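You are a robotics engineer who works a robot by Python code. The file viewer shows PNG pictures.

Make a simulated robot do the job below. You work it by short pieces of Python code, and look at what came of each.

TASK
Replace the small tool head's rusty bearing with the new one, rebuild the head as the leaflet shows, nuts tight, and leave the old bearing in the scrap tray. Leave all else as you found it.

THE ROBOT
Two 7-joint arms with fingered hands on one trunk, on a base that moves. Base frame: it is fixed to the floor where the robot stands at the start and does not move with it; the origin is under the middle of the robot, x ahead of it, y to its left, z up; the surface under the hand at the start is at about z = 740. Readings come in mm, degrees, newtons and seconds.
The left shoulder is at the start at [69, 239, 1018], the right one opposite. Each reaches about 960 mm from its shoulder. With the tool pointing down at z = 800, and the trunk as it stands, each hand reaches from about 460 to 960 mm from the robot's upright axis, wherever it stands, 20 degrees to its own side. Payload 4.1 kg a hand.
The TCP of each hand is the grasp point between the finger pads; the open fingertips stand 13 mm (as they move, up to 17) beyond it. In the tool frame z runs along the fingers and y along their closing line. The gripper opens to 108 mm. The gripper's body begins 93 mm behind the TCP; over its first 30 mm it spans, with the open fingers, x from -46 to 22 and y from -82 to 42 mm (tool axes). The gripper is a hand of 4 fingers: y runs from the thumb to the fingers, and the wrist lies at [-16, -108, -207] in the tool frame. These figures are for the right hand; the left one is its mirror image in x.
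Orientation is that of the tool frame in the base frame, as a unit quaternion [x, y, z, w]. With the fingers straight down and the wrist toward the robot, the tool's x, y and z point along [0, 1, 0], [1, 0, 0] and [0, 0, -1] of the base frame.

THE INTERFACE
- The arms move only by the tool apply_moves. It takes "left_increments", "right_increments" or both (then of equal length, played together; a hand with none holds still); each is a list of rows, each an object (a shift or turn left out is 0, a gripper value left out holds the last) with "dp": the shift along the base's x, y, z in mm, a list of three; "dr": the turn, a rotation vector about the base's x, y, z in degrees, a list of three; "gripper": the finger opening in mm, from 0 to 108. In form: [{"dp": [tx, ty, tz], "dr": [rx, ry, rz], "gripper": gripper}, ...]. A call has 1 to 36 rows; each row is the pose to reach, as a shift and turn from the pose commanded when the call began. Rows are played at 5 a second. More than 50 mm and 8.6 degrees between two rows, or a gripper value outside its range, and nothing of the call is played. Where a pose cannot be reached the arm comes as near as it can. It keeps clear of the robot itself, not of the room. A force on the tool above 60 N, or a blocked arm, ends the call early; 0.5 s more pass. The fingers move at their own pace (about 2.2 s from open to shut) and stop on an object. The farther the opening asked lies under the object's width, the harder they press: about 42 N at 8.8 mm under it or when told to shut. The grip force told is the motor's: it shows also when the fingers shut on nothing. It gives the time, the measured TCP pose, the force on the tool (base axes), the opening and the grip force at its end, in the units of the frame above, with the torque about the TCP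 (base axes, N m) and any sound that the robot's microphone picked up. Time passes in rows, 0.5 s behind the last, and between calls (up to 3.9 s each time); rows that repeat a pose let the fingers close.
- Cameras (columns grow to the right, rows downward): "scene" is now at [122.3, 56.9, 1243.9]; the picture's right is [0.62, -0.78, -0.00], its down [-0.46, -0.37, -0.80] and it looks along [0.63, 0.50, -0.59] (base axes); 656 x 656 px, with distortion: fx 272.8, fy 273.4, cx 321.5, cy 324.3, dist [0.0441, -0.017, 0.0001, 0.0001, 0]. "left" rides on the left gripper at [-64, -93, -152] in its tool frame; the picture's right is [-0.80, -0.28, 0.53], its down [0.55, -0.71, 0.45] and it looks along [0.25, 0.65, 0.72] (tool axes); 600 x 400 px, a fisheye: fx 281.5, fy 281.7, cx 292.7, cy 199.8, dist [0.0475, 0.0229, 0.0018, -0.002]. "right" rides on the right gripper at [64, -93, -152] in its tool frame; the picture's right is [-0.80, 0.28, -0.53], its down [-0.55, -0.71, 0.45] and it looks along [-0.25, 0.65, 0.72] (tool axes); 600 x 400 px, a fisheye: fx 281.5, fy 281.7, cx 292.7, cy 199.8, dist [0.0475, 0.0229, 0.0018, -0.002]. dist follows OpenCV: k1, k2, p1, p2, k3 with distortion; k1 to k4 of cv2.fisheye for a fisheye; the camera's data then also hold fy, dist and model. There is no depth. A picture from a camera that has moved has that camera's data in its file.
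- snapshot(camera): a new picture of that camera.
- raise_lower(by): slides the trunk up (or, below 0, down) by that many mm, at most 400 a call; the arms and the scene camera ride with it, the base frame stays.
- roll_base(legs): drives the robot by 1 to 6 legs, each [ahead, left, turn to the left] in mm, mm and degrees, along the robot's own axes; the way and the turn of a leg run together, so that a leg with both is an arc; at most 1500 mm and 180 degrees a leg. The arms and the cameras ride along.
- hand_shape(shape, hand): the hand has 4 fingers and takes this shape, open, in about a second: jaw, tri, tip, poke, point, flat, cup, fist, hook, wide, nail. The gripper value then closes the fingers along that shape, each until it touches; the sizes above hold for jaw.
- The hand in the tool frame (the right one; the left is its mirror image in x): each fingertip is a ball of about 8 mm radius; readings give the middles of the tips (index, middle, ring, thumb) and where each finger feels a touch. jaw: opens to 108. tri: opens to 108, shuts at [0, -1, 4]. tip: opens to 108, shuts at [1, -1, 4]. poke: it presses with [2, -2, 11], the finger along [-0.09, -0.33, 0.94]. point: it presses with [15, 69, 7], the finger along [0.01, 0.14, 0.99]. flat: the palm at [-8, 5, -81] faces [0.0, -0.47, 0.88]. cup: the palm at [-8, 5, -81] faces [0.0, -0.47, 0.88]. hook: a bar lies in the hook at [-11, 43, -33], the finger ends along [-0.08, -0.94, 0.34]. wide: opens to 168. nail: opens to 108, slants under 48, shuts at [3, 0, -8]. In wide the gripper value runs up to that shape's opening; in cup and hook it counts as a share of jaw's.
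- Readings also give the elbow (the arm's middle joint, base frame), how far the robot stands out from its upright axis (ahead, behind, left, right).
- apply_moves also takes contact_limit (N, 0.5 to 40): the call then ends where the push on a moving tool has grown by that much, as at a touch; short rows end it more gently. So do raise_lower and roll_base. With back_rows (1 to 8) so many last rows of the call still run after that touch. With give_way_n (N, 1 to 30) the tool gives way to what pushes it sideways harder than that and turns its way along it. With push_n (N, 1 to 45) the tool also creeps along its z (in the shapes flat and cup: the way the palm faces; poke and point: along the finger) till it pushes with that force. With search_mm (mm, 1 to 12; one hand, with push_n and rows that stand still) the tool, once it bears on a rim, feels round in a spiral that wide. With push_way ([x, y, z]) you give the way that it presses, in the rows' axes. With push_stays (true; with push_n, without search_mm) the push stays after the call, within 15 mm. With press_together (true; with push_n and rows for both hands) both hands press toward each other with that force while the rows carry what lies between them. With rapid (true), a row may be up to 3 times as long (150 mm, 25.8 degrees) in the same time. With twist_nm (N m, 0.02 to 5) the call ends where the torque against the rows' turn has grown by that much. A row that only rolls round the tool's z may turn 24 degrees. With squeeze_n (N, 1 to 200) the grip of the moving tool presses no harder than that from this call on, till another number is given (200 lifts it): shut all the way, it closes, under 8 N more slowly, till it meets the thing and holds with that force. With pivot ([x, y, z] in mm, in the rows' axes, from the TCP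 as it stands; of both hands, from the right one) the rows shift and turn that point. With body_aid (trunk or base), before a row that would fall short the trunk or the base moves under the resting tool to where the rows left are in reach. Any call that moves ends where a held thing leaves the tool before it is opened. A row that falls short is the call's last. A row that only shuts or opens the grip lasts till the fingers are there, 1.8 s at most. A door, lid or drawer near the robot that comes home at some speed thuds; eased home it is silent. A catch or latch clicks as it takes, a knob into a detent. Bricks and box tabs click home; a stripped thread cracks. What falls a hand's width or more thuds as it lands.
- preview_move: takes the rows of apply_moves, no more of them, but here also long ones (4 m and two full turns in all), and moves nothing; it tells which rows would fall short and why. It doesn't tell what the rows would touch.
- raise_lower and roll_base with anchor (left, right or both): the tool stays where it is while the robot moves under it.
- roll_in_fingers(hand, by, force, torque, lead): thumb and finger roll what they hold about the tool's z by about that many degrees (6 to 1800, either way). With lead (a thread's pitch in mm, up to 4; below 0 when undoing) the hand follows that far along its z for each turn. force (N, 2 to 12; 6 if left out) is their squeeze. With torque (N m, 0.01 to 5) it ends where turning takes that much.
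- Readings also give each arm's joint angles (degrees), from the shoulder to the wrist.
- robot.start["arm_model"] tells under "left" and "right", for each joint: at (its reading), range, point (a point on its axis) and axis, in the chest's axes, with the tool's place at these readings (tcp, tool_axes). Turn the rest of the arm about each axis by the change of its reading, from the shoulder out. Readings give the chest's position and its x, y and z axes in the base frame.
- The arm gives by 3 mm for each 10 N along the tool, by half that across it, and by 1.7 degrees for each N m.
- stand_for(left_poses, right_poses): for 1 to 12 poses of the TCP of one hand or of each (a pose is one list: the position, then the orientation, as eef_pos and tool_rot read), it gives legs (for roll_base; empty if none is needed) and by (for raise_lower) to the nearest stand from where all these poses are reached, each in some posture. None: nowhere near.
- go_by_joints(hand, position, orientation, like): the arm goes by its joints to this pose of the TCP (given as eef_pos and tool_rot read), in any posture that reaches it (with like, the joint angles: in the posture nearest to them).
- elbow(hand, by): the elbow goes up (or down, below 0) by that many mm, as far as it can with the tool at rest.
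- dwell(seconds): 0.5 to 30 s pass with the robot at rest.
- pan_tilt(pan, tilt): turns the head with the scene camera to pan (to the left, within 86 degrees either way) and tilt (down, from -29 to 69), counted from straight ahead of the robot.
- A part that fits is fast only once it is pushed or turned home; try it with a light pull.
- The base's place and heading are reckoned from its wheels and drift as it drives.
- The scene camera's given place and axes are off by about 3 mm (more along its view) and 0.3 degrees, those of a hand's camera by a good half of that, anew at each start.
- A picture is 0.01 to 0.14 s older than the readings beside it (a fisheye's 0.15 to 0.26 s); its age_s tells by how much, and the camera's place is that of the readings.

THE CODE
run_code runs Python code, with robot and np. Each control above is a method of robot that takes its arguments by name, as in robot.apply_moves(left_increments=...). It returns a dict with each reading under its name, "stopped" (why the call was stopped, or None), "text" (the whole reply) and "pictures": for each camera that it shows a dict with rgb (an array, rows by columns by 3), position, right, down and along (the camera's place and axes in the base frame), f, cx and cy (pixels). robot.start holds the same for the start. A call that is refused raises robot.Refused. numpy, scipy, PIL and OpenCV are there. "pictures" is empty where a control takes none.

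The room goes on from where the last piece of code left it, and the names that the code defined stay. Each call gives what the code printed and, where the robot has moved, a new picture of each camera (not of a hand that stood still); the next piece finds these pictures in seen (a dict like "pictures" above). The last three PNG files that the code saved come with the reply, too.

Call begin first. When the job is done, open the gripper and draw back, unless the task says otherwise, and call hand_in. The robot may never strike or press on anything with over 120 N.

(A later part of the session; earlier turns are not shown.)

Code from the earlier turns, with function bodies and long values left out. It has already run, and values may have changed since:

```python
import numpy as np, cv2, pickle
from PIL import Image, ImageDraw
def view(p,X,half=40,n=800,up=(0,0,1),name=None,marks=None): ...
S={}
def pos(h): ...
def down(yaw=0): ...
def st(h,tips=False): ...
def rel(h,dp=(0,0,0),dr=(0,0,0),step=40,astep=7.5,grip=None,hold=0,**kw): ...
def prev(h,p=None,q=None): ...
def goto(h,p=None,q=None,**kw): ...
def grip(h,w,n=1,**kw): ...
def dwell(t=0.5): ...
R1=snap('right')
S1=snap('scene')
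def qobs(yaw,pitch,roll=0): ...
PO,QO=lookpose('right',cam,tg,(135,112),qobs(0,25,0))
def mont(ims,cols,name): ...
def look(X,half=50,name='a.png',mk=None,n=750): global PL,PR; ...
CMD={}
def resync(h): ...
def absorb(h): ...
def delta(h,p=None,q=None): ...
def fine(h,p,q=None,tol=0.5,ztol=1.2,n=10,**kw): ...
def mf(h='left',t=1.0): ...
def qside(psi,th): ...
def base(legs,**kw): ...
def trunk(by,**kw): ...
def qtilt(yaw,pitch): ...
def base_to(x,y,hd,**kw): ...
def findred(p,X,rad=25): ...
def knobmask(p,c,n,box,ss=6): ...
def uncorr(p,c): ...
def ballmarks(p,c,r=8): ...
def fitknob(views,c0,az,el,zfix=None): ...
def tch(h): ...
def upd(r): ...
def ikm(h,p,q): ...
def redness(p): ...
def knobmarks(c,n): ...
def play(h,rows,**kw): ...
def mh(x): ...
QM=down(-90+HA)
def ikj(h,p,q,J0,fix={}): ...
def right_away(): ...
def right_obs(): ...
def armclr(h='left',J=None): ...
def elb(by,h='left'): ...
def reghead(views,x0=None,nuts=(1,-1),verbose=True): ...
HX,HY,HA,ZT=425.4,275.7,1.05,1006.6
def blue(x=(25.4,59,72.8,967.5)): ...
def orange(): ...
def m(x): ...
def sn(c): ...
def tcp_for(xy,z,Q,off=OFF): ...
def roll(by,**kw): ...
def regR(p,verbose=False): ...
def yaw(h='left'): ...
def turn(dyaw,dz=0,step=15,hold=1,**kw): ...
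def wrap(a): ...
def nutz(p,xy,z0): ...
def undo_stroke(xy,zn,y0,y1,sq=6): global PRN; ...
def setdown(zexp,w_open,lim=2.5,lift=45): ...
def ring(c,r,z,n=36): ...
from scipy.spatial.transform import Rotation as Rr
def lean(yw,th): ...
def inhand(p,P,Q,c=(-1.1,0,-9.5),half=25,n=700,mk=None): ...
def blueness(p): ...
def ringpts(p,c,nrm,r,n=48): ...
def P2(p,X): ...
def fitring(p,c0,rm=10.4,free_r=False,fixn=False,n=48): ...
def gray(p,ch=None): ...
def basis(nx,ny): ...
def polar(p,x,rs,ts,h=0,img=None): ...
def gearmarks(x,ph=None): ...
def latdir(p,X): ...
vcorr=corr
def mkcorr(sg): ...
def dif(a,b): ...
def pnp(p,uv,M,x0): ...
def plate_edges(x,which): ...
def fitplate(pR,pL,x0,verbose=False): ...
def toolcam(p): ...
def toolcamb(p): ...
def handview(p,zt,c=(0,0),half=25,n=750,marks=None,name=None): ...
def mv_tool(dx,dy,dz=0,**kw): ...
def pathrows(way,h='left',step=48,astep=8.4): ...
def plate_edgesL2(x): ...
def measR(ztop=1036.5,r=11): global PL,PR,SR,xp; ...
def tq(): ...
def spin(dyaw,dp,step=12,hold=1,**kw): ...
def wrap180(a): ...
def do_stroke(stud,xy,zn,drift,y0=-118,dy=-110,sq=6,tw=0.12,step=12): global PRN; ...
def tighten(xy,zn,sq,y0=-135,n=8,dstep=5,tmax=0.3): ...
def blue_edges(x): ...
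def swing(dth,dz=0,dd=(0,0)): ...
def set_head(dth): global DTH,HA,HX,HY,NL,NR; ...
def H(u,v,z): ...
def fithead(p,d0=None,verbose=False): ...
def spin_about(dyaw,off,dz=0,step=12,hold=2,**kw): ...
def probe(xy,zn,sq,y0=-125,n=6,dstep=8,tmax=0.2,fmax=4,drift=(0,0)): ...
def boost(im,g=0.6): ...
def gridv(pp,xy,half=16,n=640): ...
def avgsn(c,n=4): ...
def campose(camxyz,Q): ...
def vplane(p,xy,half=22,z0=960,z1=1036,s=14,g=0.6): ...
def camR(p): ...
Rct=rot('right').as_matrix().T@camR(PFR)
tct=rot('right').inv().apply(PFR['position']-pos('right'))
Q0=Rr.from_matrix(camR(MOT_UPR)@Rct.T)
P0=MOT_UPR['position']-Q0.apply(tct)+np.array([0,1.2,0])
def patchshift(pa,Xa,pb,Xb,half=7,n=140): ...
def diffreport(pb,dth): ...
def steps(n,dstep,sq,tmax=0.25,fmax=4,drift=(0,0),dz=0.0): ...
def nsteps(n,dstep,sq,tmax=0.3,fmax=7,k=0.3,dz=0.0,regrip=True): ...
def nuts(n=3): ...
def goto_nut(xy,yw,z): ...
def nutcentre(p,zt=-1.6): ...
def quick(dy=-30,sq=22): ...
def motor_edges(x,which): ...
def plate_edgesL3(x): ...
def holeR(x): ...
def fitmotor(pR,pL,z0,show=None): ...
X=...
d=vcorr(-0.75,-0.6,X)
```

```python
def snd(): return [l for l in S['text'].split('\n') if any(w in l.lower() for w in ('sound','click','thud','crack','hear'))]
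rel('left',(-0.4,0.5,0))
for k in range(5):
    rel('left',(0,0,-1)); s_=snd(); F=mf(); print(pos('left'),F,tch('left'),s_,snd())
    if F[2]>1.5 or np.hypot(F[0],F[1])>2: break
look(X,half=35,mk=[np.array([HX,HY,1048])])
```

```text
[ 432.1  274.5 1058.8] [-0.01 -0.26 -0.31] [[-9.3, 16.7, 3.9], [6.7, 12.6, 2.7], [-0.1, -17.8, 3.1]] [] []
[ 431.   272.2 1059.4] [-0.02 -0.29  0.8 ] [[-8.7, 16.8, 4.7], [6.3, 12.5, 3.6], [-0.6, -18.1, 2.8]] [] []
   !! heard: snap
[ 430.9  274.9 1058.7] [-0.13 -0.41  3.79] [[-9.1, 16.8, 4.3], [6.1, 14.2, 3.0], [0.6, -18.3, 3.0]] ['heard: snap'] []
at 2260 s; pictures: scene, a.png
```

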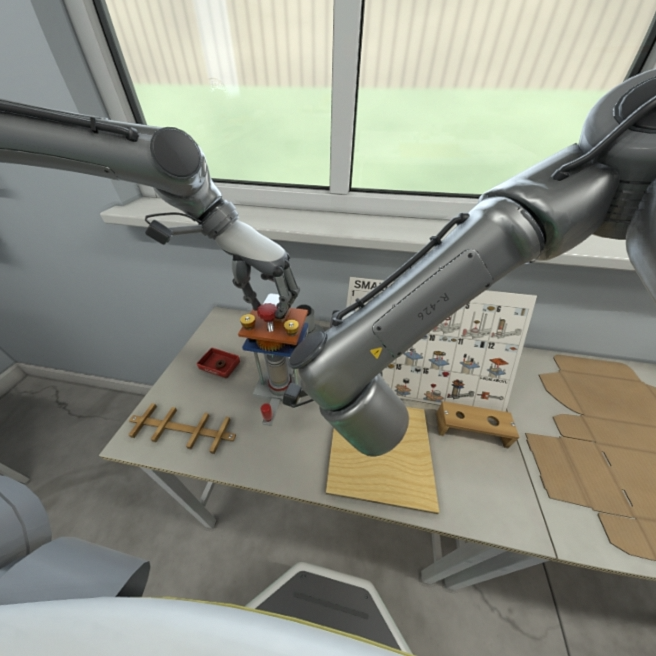

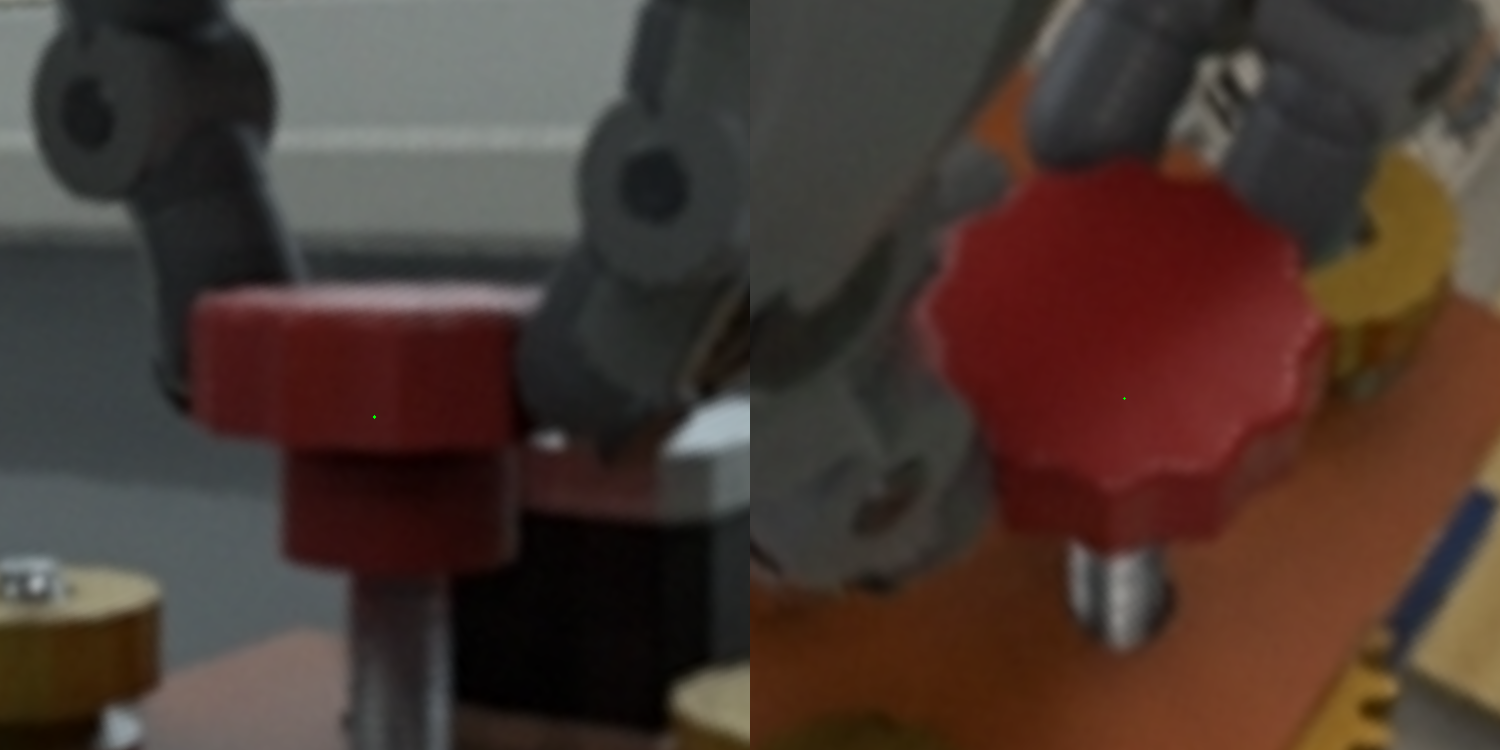

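```python
pA=avgsn('right',2)
rel('left',(0,0,7)); print(pos('left'),mf(),tch('left'),snd())
pB=avgsn('right',2)
rel('left',(0,0,-4.5)); print(pos('left'),mf())
for k in range(4):
    rel('left',(0,0,-1)); F=mf(); print(pos('left'),F,snd())
    if F[2]>3: break
pC=avgsn('right',2)
Xc=np.array([HX,HY,975]); mont([boost(view(pp,Xc,110,900)).crop((250,0,750,900)) for pp in (pA,pB,pC)],3,'a.png')
```

```text
[ 431.4  274.  1062.6] [-0.15  0.09 -0.92] [[-9.5, 16.4, 4.4], [6.0, 12.6, 2.4], [0.3, -18.1, 3.1]] []
[ 430.3  275.  1058.7] [-0.18 -0.07 -0.45]
[ 430.7  274.9 1058.5] [-0.54 -0.35  1.59] []
[ 431.7  274.3 1057.6] [-0.56 -0.04  2.65] []
[ 431.8  274.1 1057.4] [-0.27  0.29  4.49] []
at 2269 s; pictures: scene, a.png
```

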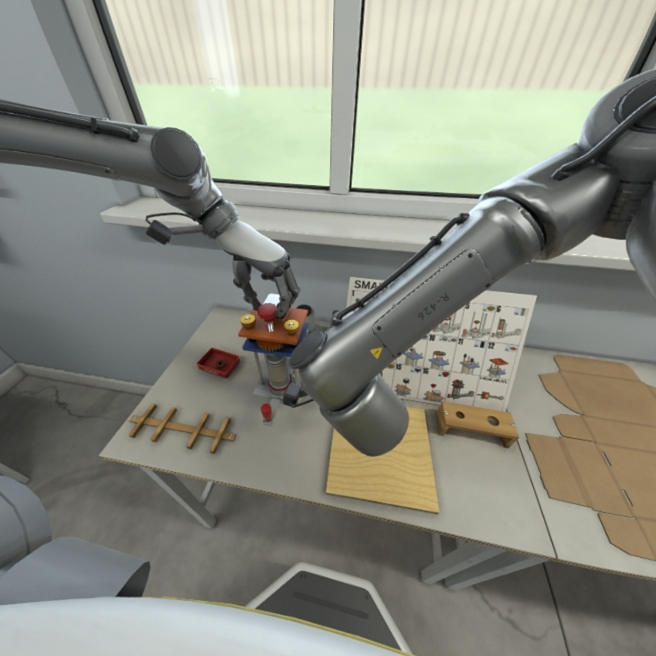

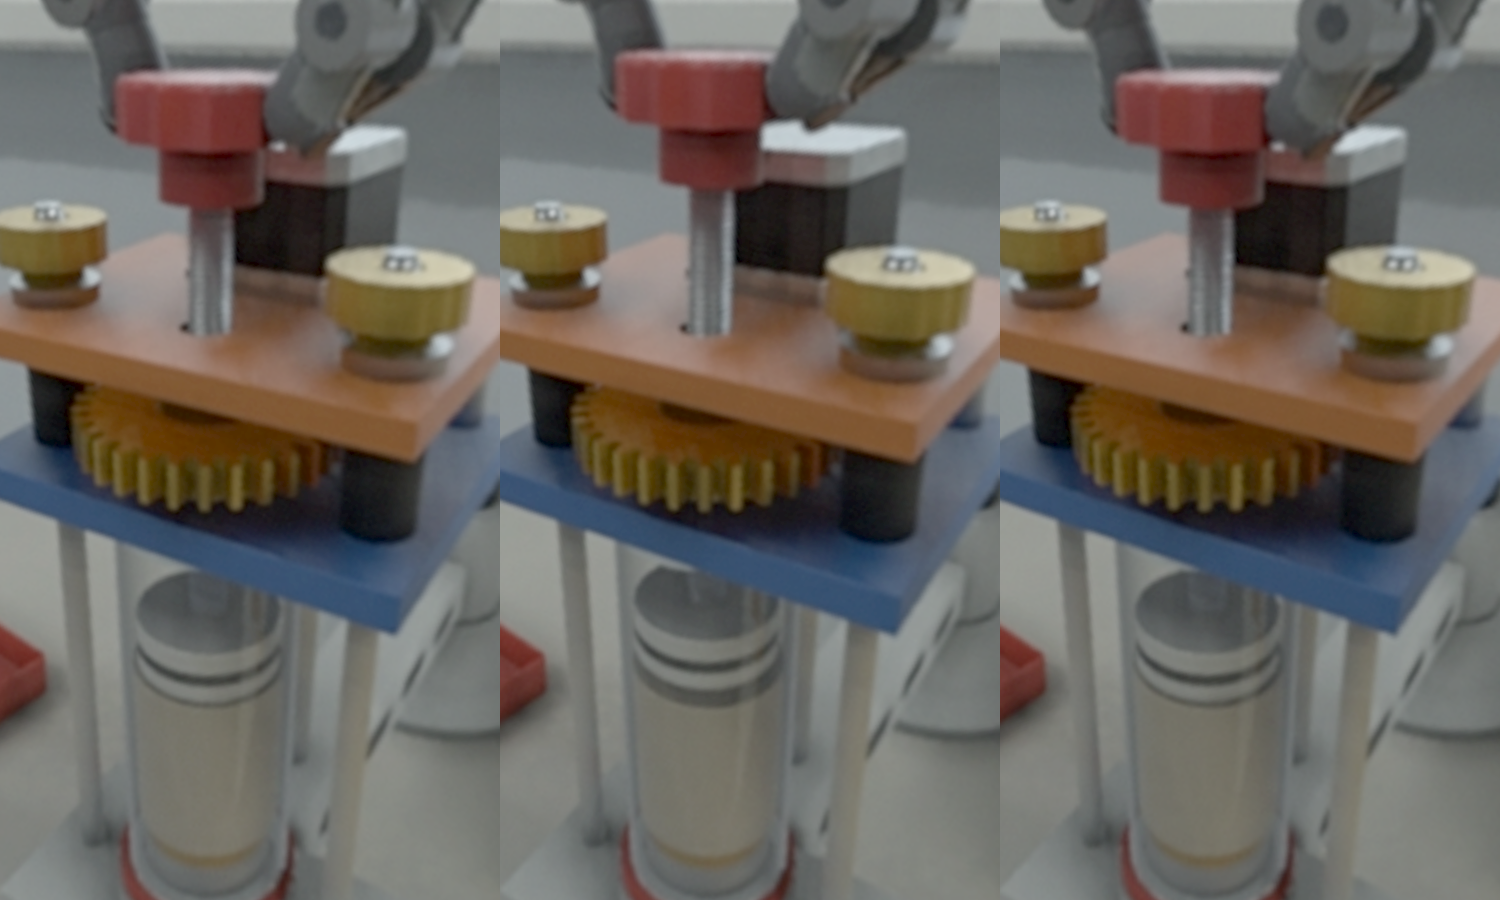

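```python
rel('left',(0,0,2.0)); grip('left',54,n=3); st('left')
goto('left',np.array(CMD['left'][0])+[0,0,60],CMD['left'][1],step=12,hold=2); st('left')
# right camera to the viewpoint of the first picture of the whole head
Q1=Rr.from_matrix(camR(R1)@Rct.T); P1=R1['position']-Q1.apply(tct); print(P1.round(0),Q1.as_euler('xyz',degrees=True).round(0),QO.as_euler('xyz',degrees=True).round(0))
t=prev('right',P1,Q1); print(t[:80])
if t.startswith('every') and np.linalg.norm(P1-pos('right'))<80: goto('right',P1,Q1,step=15,hold=2,contact_limit=4)
PE=avgsn('right',4); print(PE['position'],R1['position'])
Xc=np.array([HX+10,HY,1000]); mont([boost(view(pp,Xc,85,750)) for pp in (R1,PE)],2,'a.png')
Xc=np.array([HX,HY,900]); mont([boost(view(pp,Xc,190,750)) for pp in (R1,PE)],2,'b.png')
```

```text
left t 2271.3 pos [ 430.6  275.1 1057.7] rpy [  0.11  -0.34 -88.74] F [-0.2, 0.6, -0.7] T [-0.01, 0.01, 0.01] w 52.9 gf 0.1 stop: None
   > left_mean force: [0.18, -0.03, 0.33]
   > right_mean force: [0.01, 0.01, -0.11]
   > left joints allow a turn about the tool's z of: [170.0, -30.0]
left t 2272.8 pos [ 431.3  274.8 1117.9] rpy [  0.11  -0.34 -88.74] F [0.5, -0.3, -0.9] T [0.02, 0.02, -0.05] w 52.9 gf 0.1 stop: None
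   > left_mean force: [0.42, -0.2, 0.01]
   > right_mean force: [0.14, -0.61, 0.22]
   > left joints allow a turn about the tool's z of: [160.0, -70.0]
[404.  85. 985.] [159.   0.  90.] [145.  -8. 100.]
every row is in reach
right fingertips at the last pose, as now bent (base frame
[ 262.85  145.01 1096.3 ] [ 262.2  146.1 1096.8]
at 2276 s; pictures: scene, right, left, a.png, b.png
```

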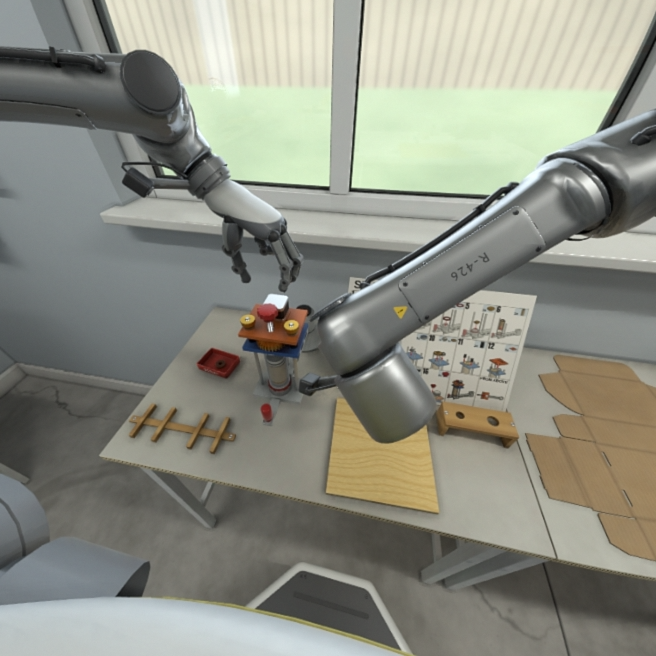

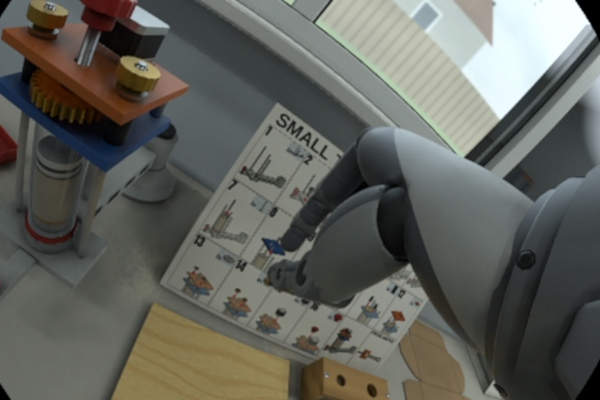

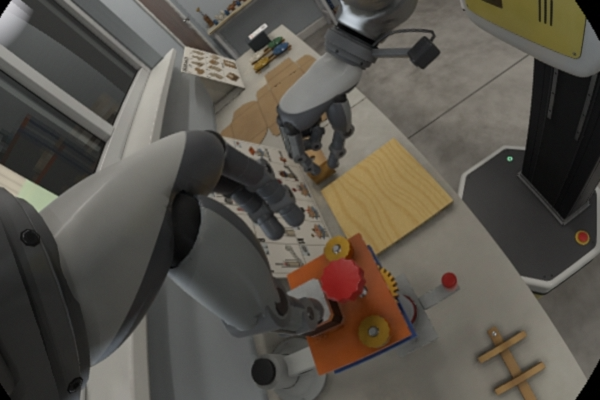

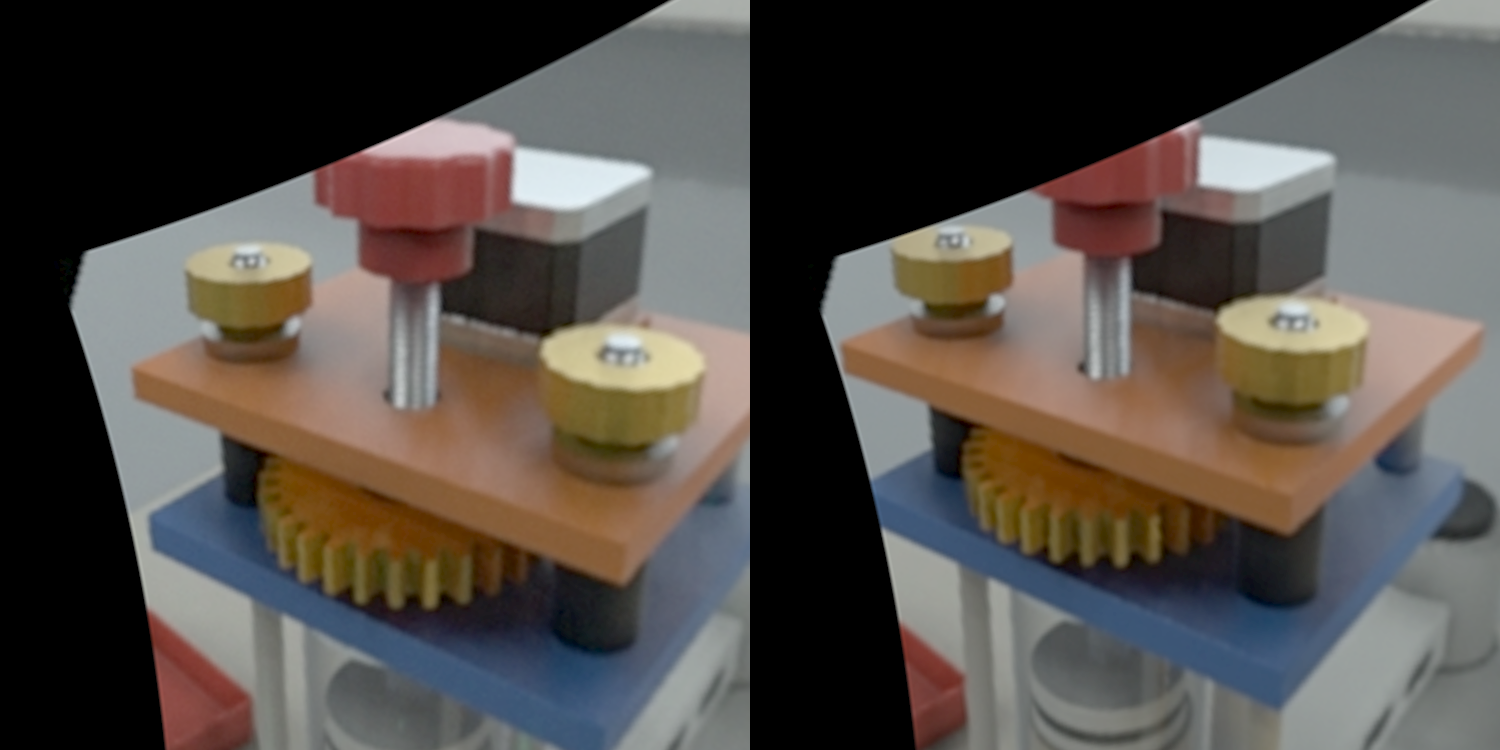

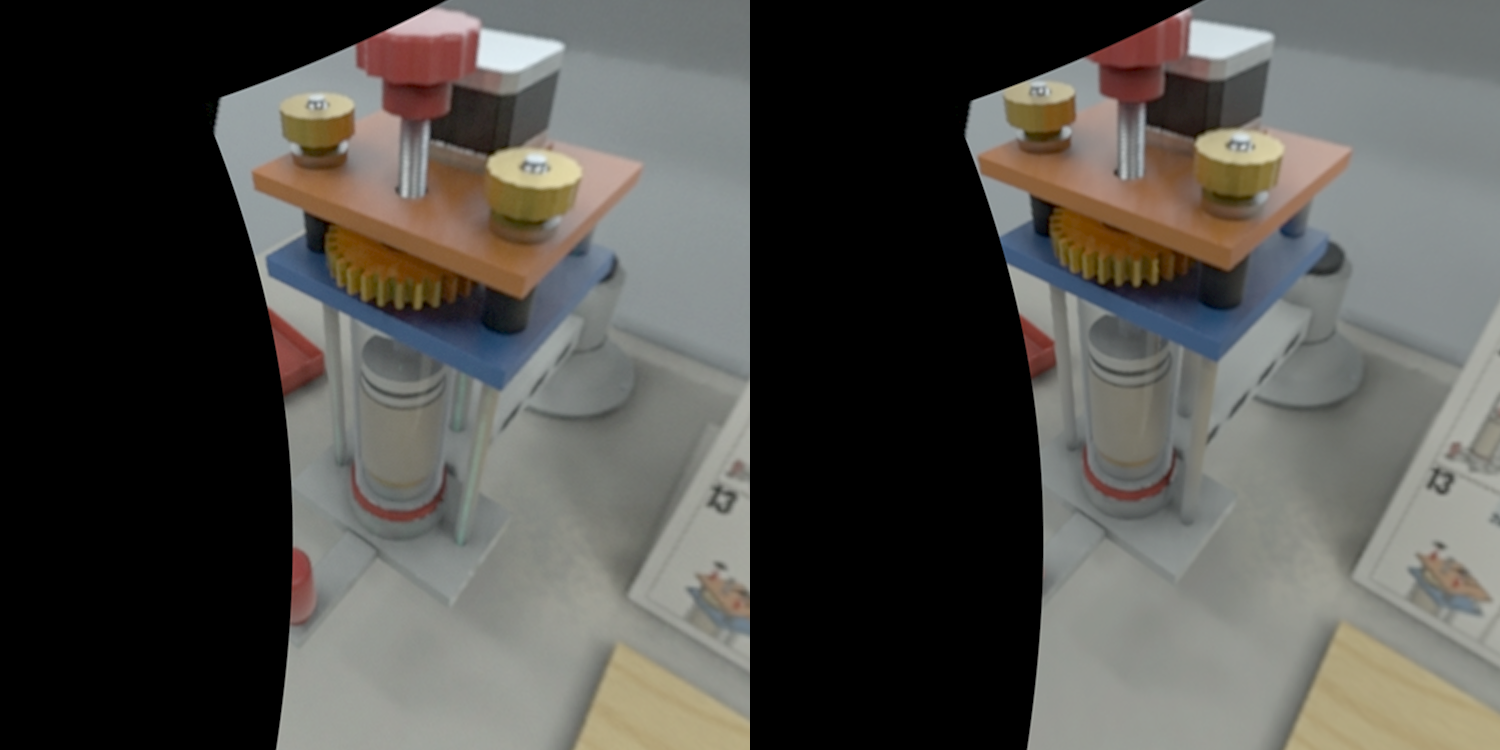

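```python
goto('right',(420,60,1000),qobs(0,25),step=30); goto('right',(400,-200,1000),down(0))
pr_leaf=avgsn('right',3)
c=CMD['left'][0]
rows=pathrows([((c[0],c[1],1130),-89),((420,420,1120),-110),((430,470,1020),-140)])
print(robot.preview_move(left_increments=rows)['text'][:60])
play('left',rows+[rows[-1]]*2); st('left')
PLf=avgsn('left',3)
mont([boost(view(PLf,np.array([HX+10,HY,990]),95,750),0.7),boost(view(PLf,np.array([506,493,750]),75,750),0.7)],2,'a.png')
Image.fromarray(pr_leaf['rgb']).resize((1200,800),Image.LANCZOS).save('b.png')
```

```text
every row is in reach
left fingertips at the last pose, as n
left t 2282.1 pos [ 430.6  470.2 1019.7] rpy [   0.01    0.26 -140.31] F [0.9, -0.6, -0.4] T [0.01, 0.02, -0.02] w 52.9 gf 0.1 stop: None
   > left_mean force: [-0.02, 0.35, -0.13]
   > right_mean force: [0.15, -0.11, 0.16]
   > left joints allow a turn about the tool's z of: [90.0, -150.0]
at 2282 s; pictures: scene, right, left, a.png, b.png
```

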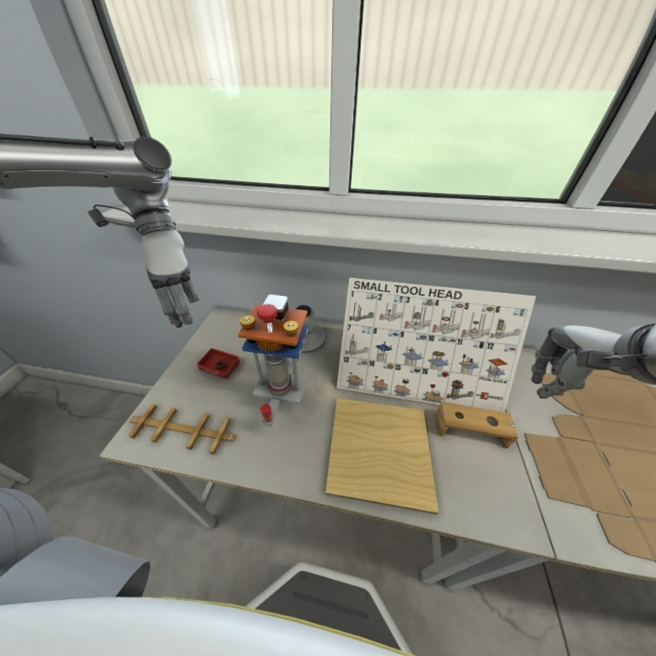

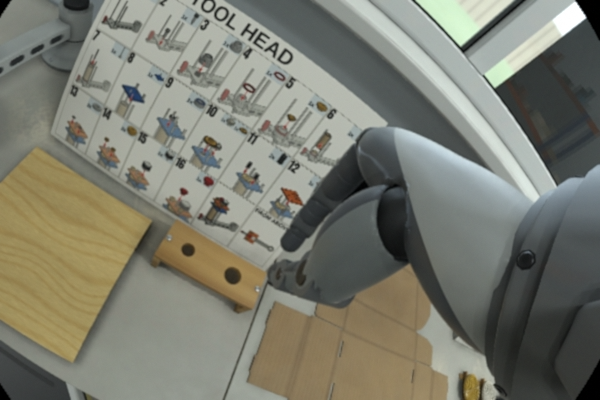

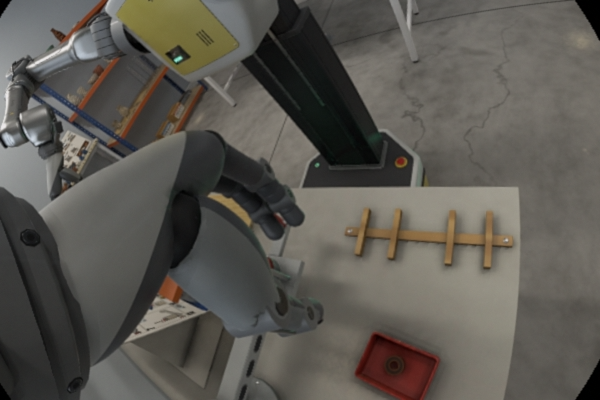

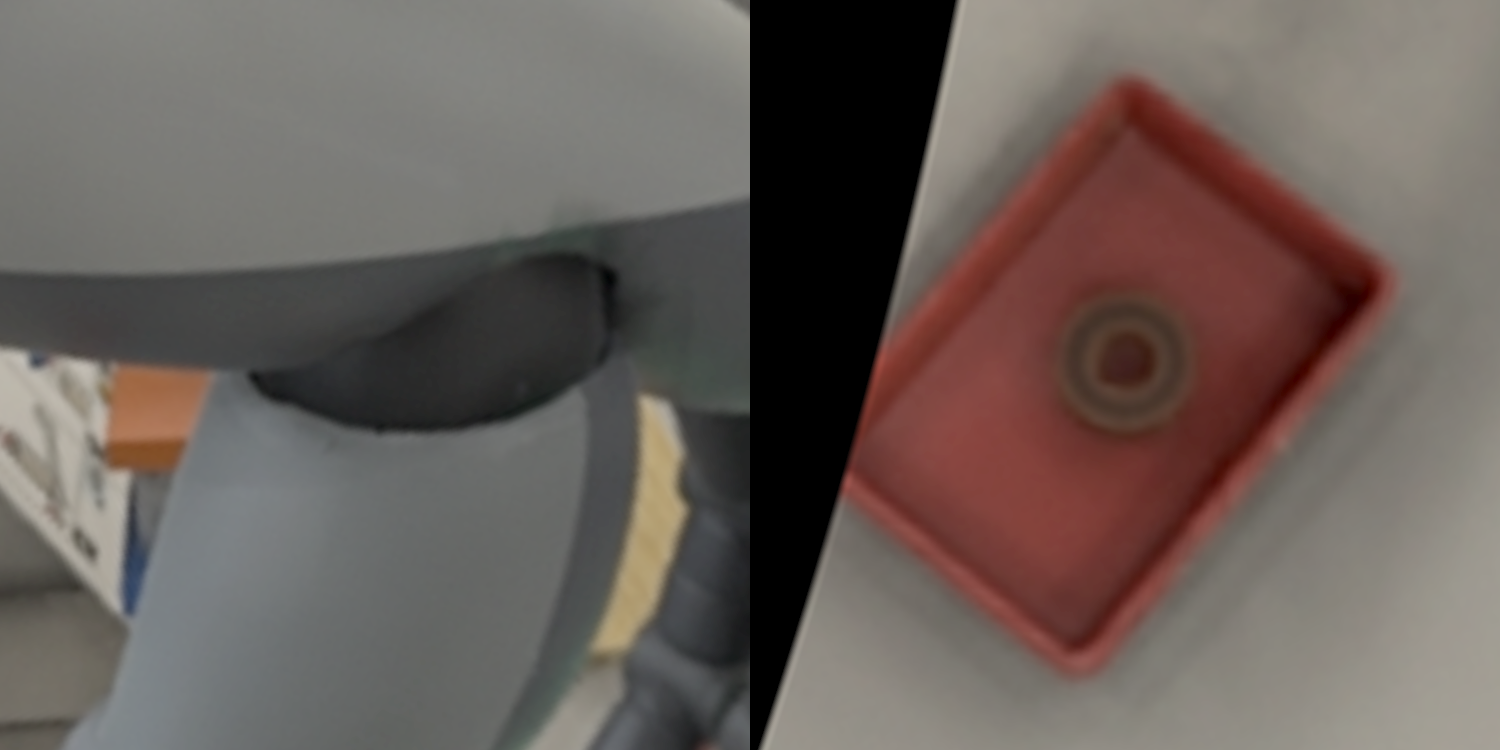

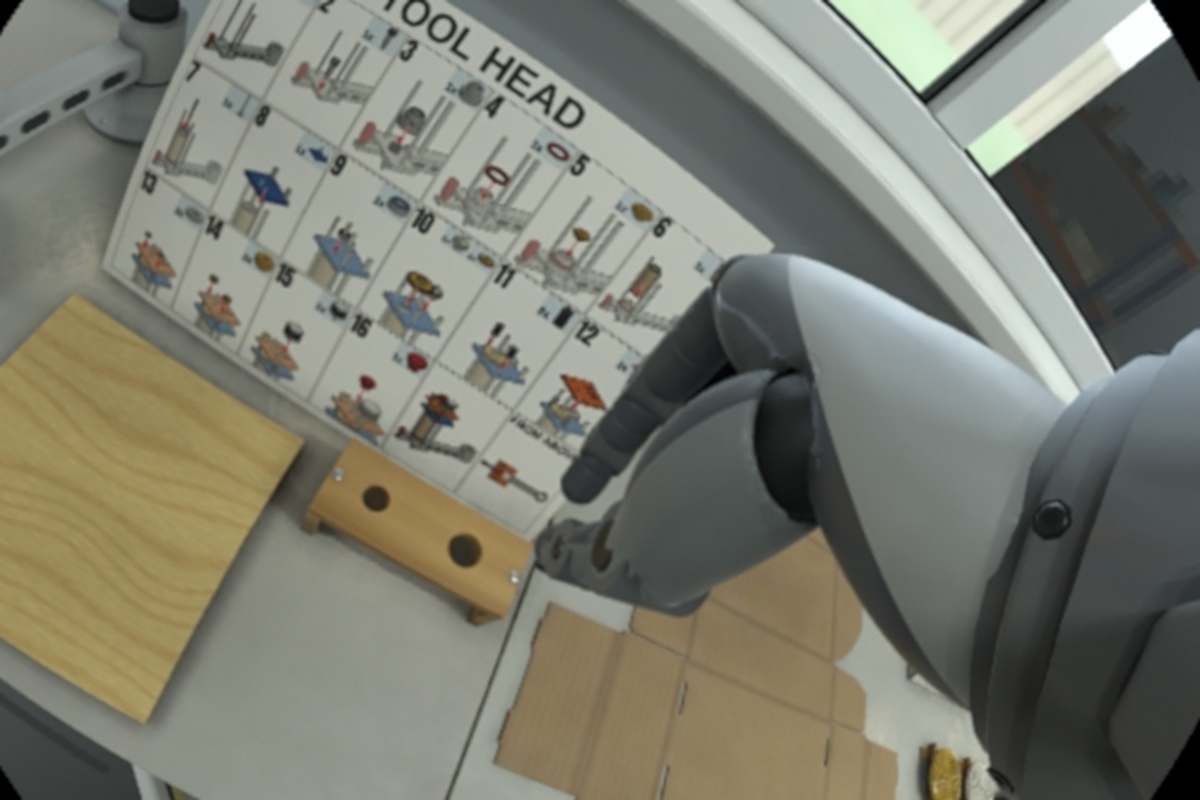

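```python
rows=pathrows([((430,470,1020),-140),((420,470,1000),-60)])
t=robot.preview_move(left_increments=rows)['text']; print(t[:60])
if t.startswith('every'): play('left',rows+[rows[-1]]*2)
PLf=avgsn('left',3); Sn=sn('scene')
boost(view(PLf,np.array([HX+10,HY,985]),100,900),0.7).save('a.png')
Xc=np.array([480,220,790]); mont([view(pp,Xc,480,750) for pp in (S1,Sn)],2,'b.png')
```

```text
every row is in reach
left fingertips at the last pose, as n
at 2285 s; pictures: scene, left, a.png, b.png
```

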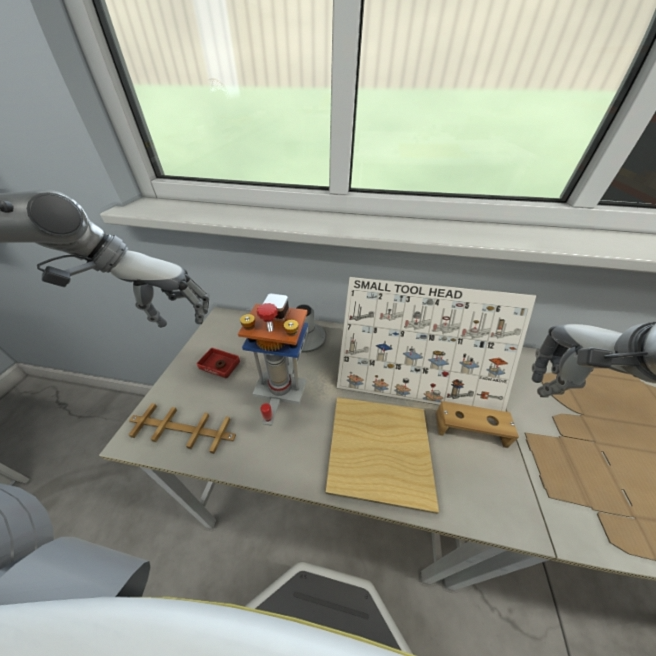

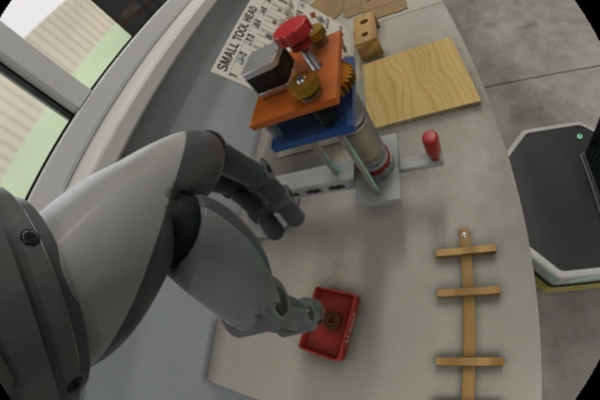

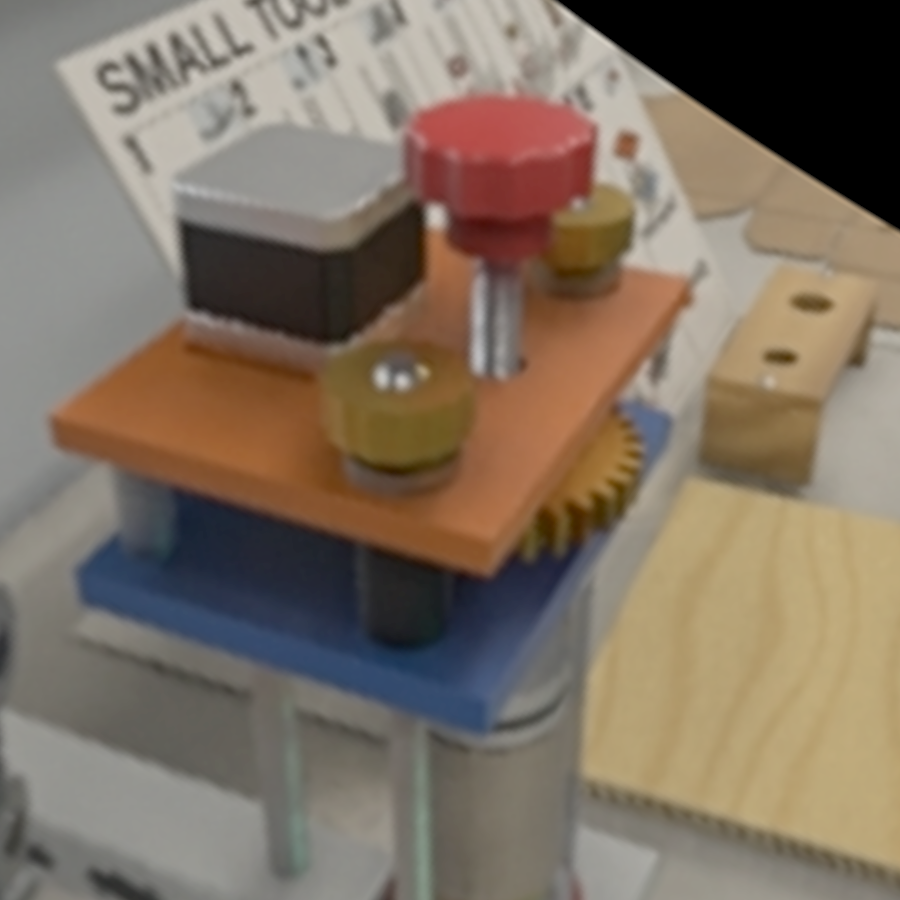

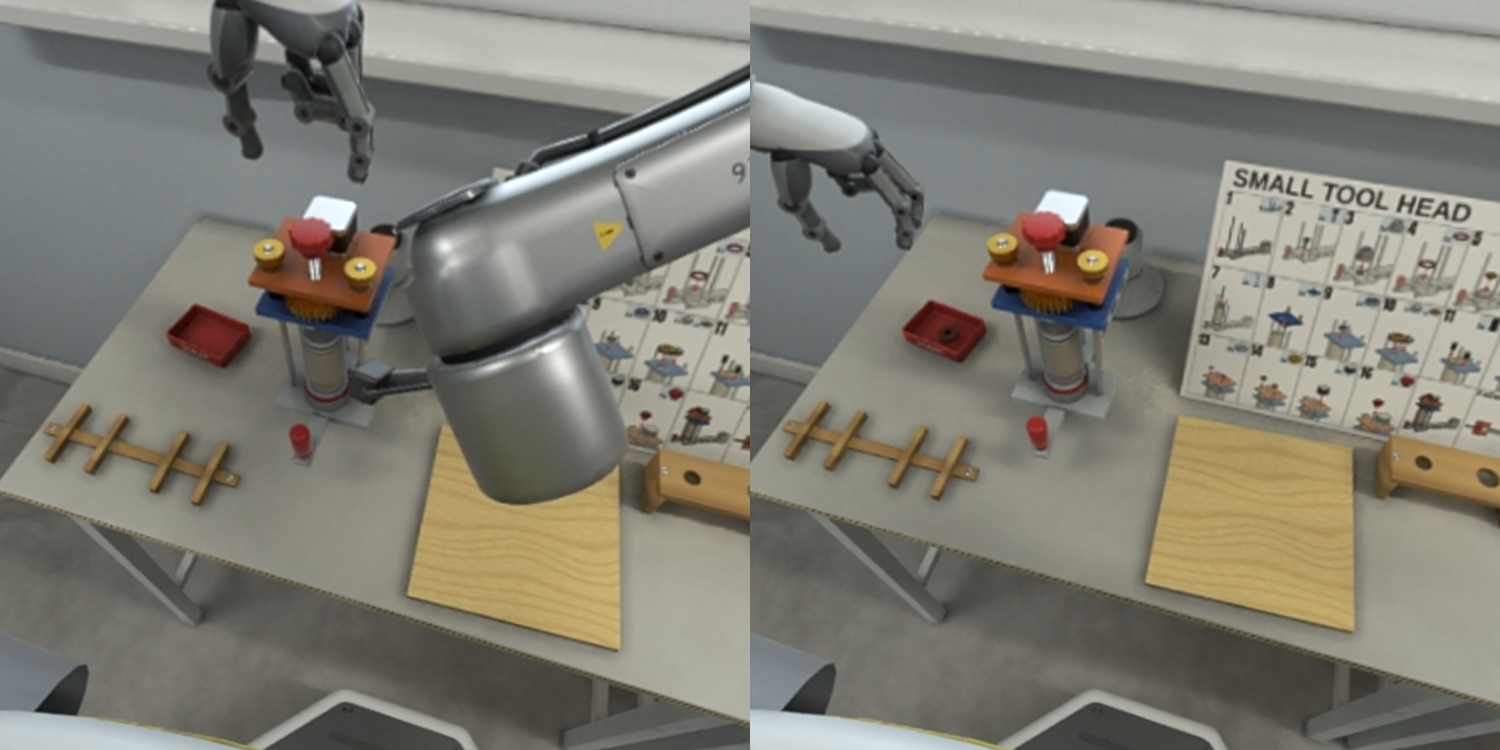

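```python
t=prev('left',np.array([380,540,1060.]),down(-70)); print(t[:60])
if t.startswith('every'): goto('left',np.array([380,540,1060.]),down(-70),step=35)
t=prev('right',np.array([370,-300,1030.]),down(0)); print(t[:60])
if t.startswith('every'): goto('right',np.array([370,-300,1030.]),down(0),step=35)
grip('left',100,n=4); grip('right',100,n=8); dwell(3); st('left'); st('right')
Sn=avgsn('scene',3); boost(view(Sn,np.array([450,330,900]),230,900),0.8).save('a.png')
```

```text
every row is in reach
left fingertips at the last pose, as n
every row is in reach
right fingertips at the last pose, as 
left t 2295.7 pos [ 380.6  539.9 1058. ] rpy [ -0.11   0.02 -69.96] F [0.7, -0.3, 0.2] T [0.02, 0.01, 0.0] w 100.2 gf 0.1 stop: None
   > left_mean force: [0.08, -0.01, 0.11]
   > right_mean force: [0.0, -0.05, -0.16]
right t 2295.7 pos [ 372.4 -300.7 1030.2] rpy [0.24 0.08 0.16] F [-0.6, -0.5, -0.2] T [-0.02, 0.0, 0.02] w 103.8 gf 0.0 stop: None
   > left_mean force: [0.08, -0.01, 0.11]
   > right_mean force: [0.0, -0.05, -0.16]
at 2296 s; pictures: scene, right, left, a.png
```

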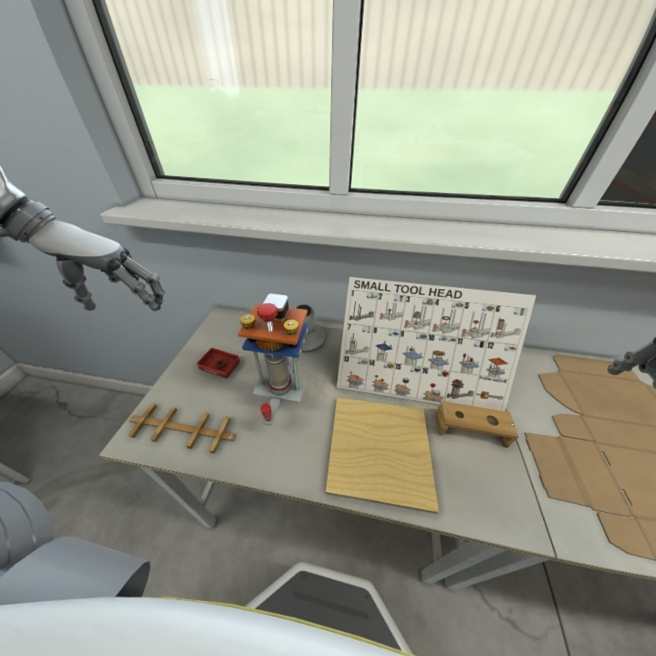

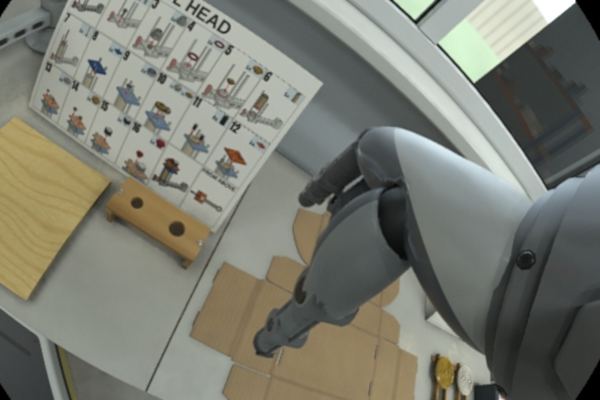

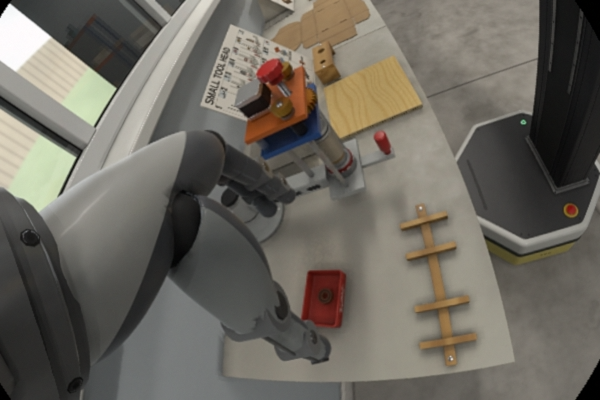

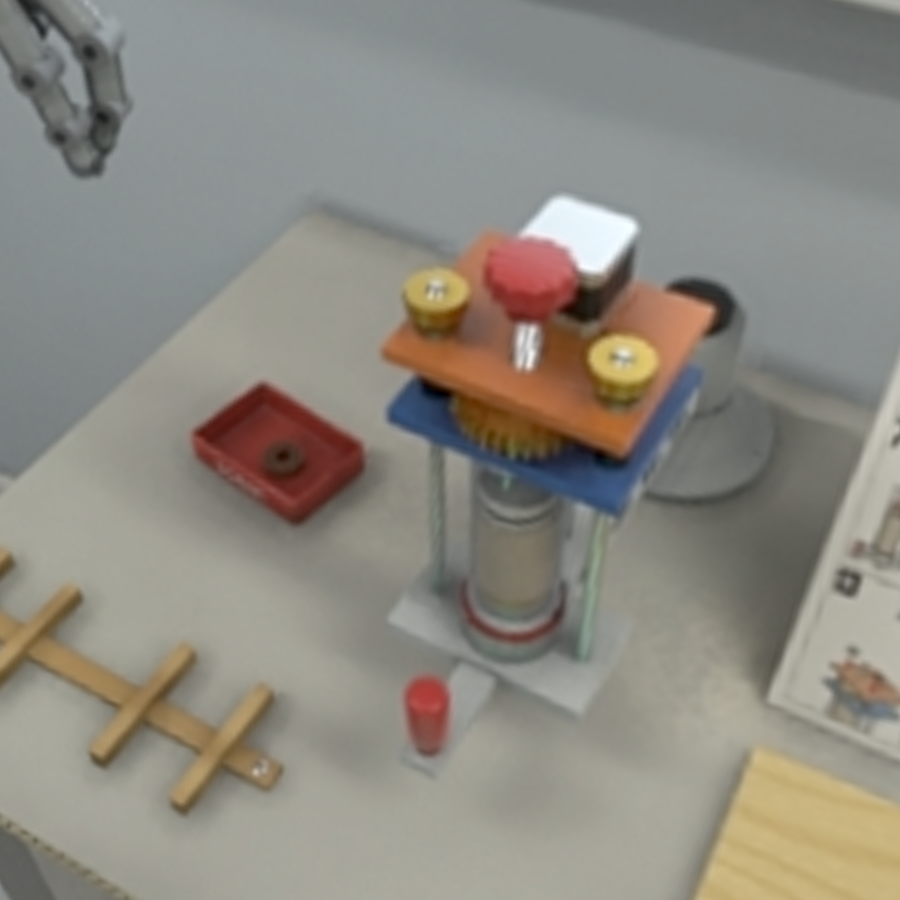

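Request:
hand_in()

```text
Handed in.
```

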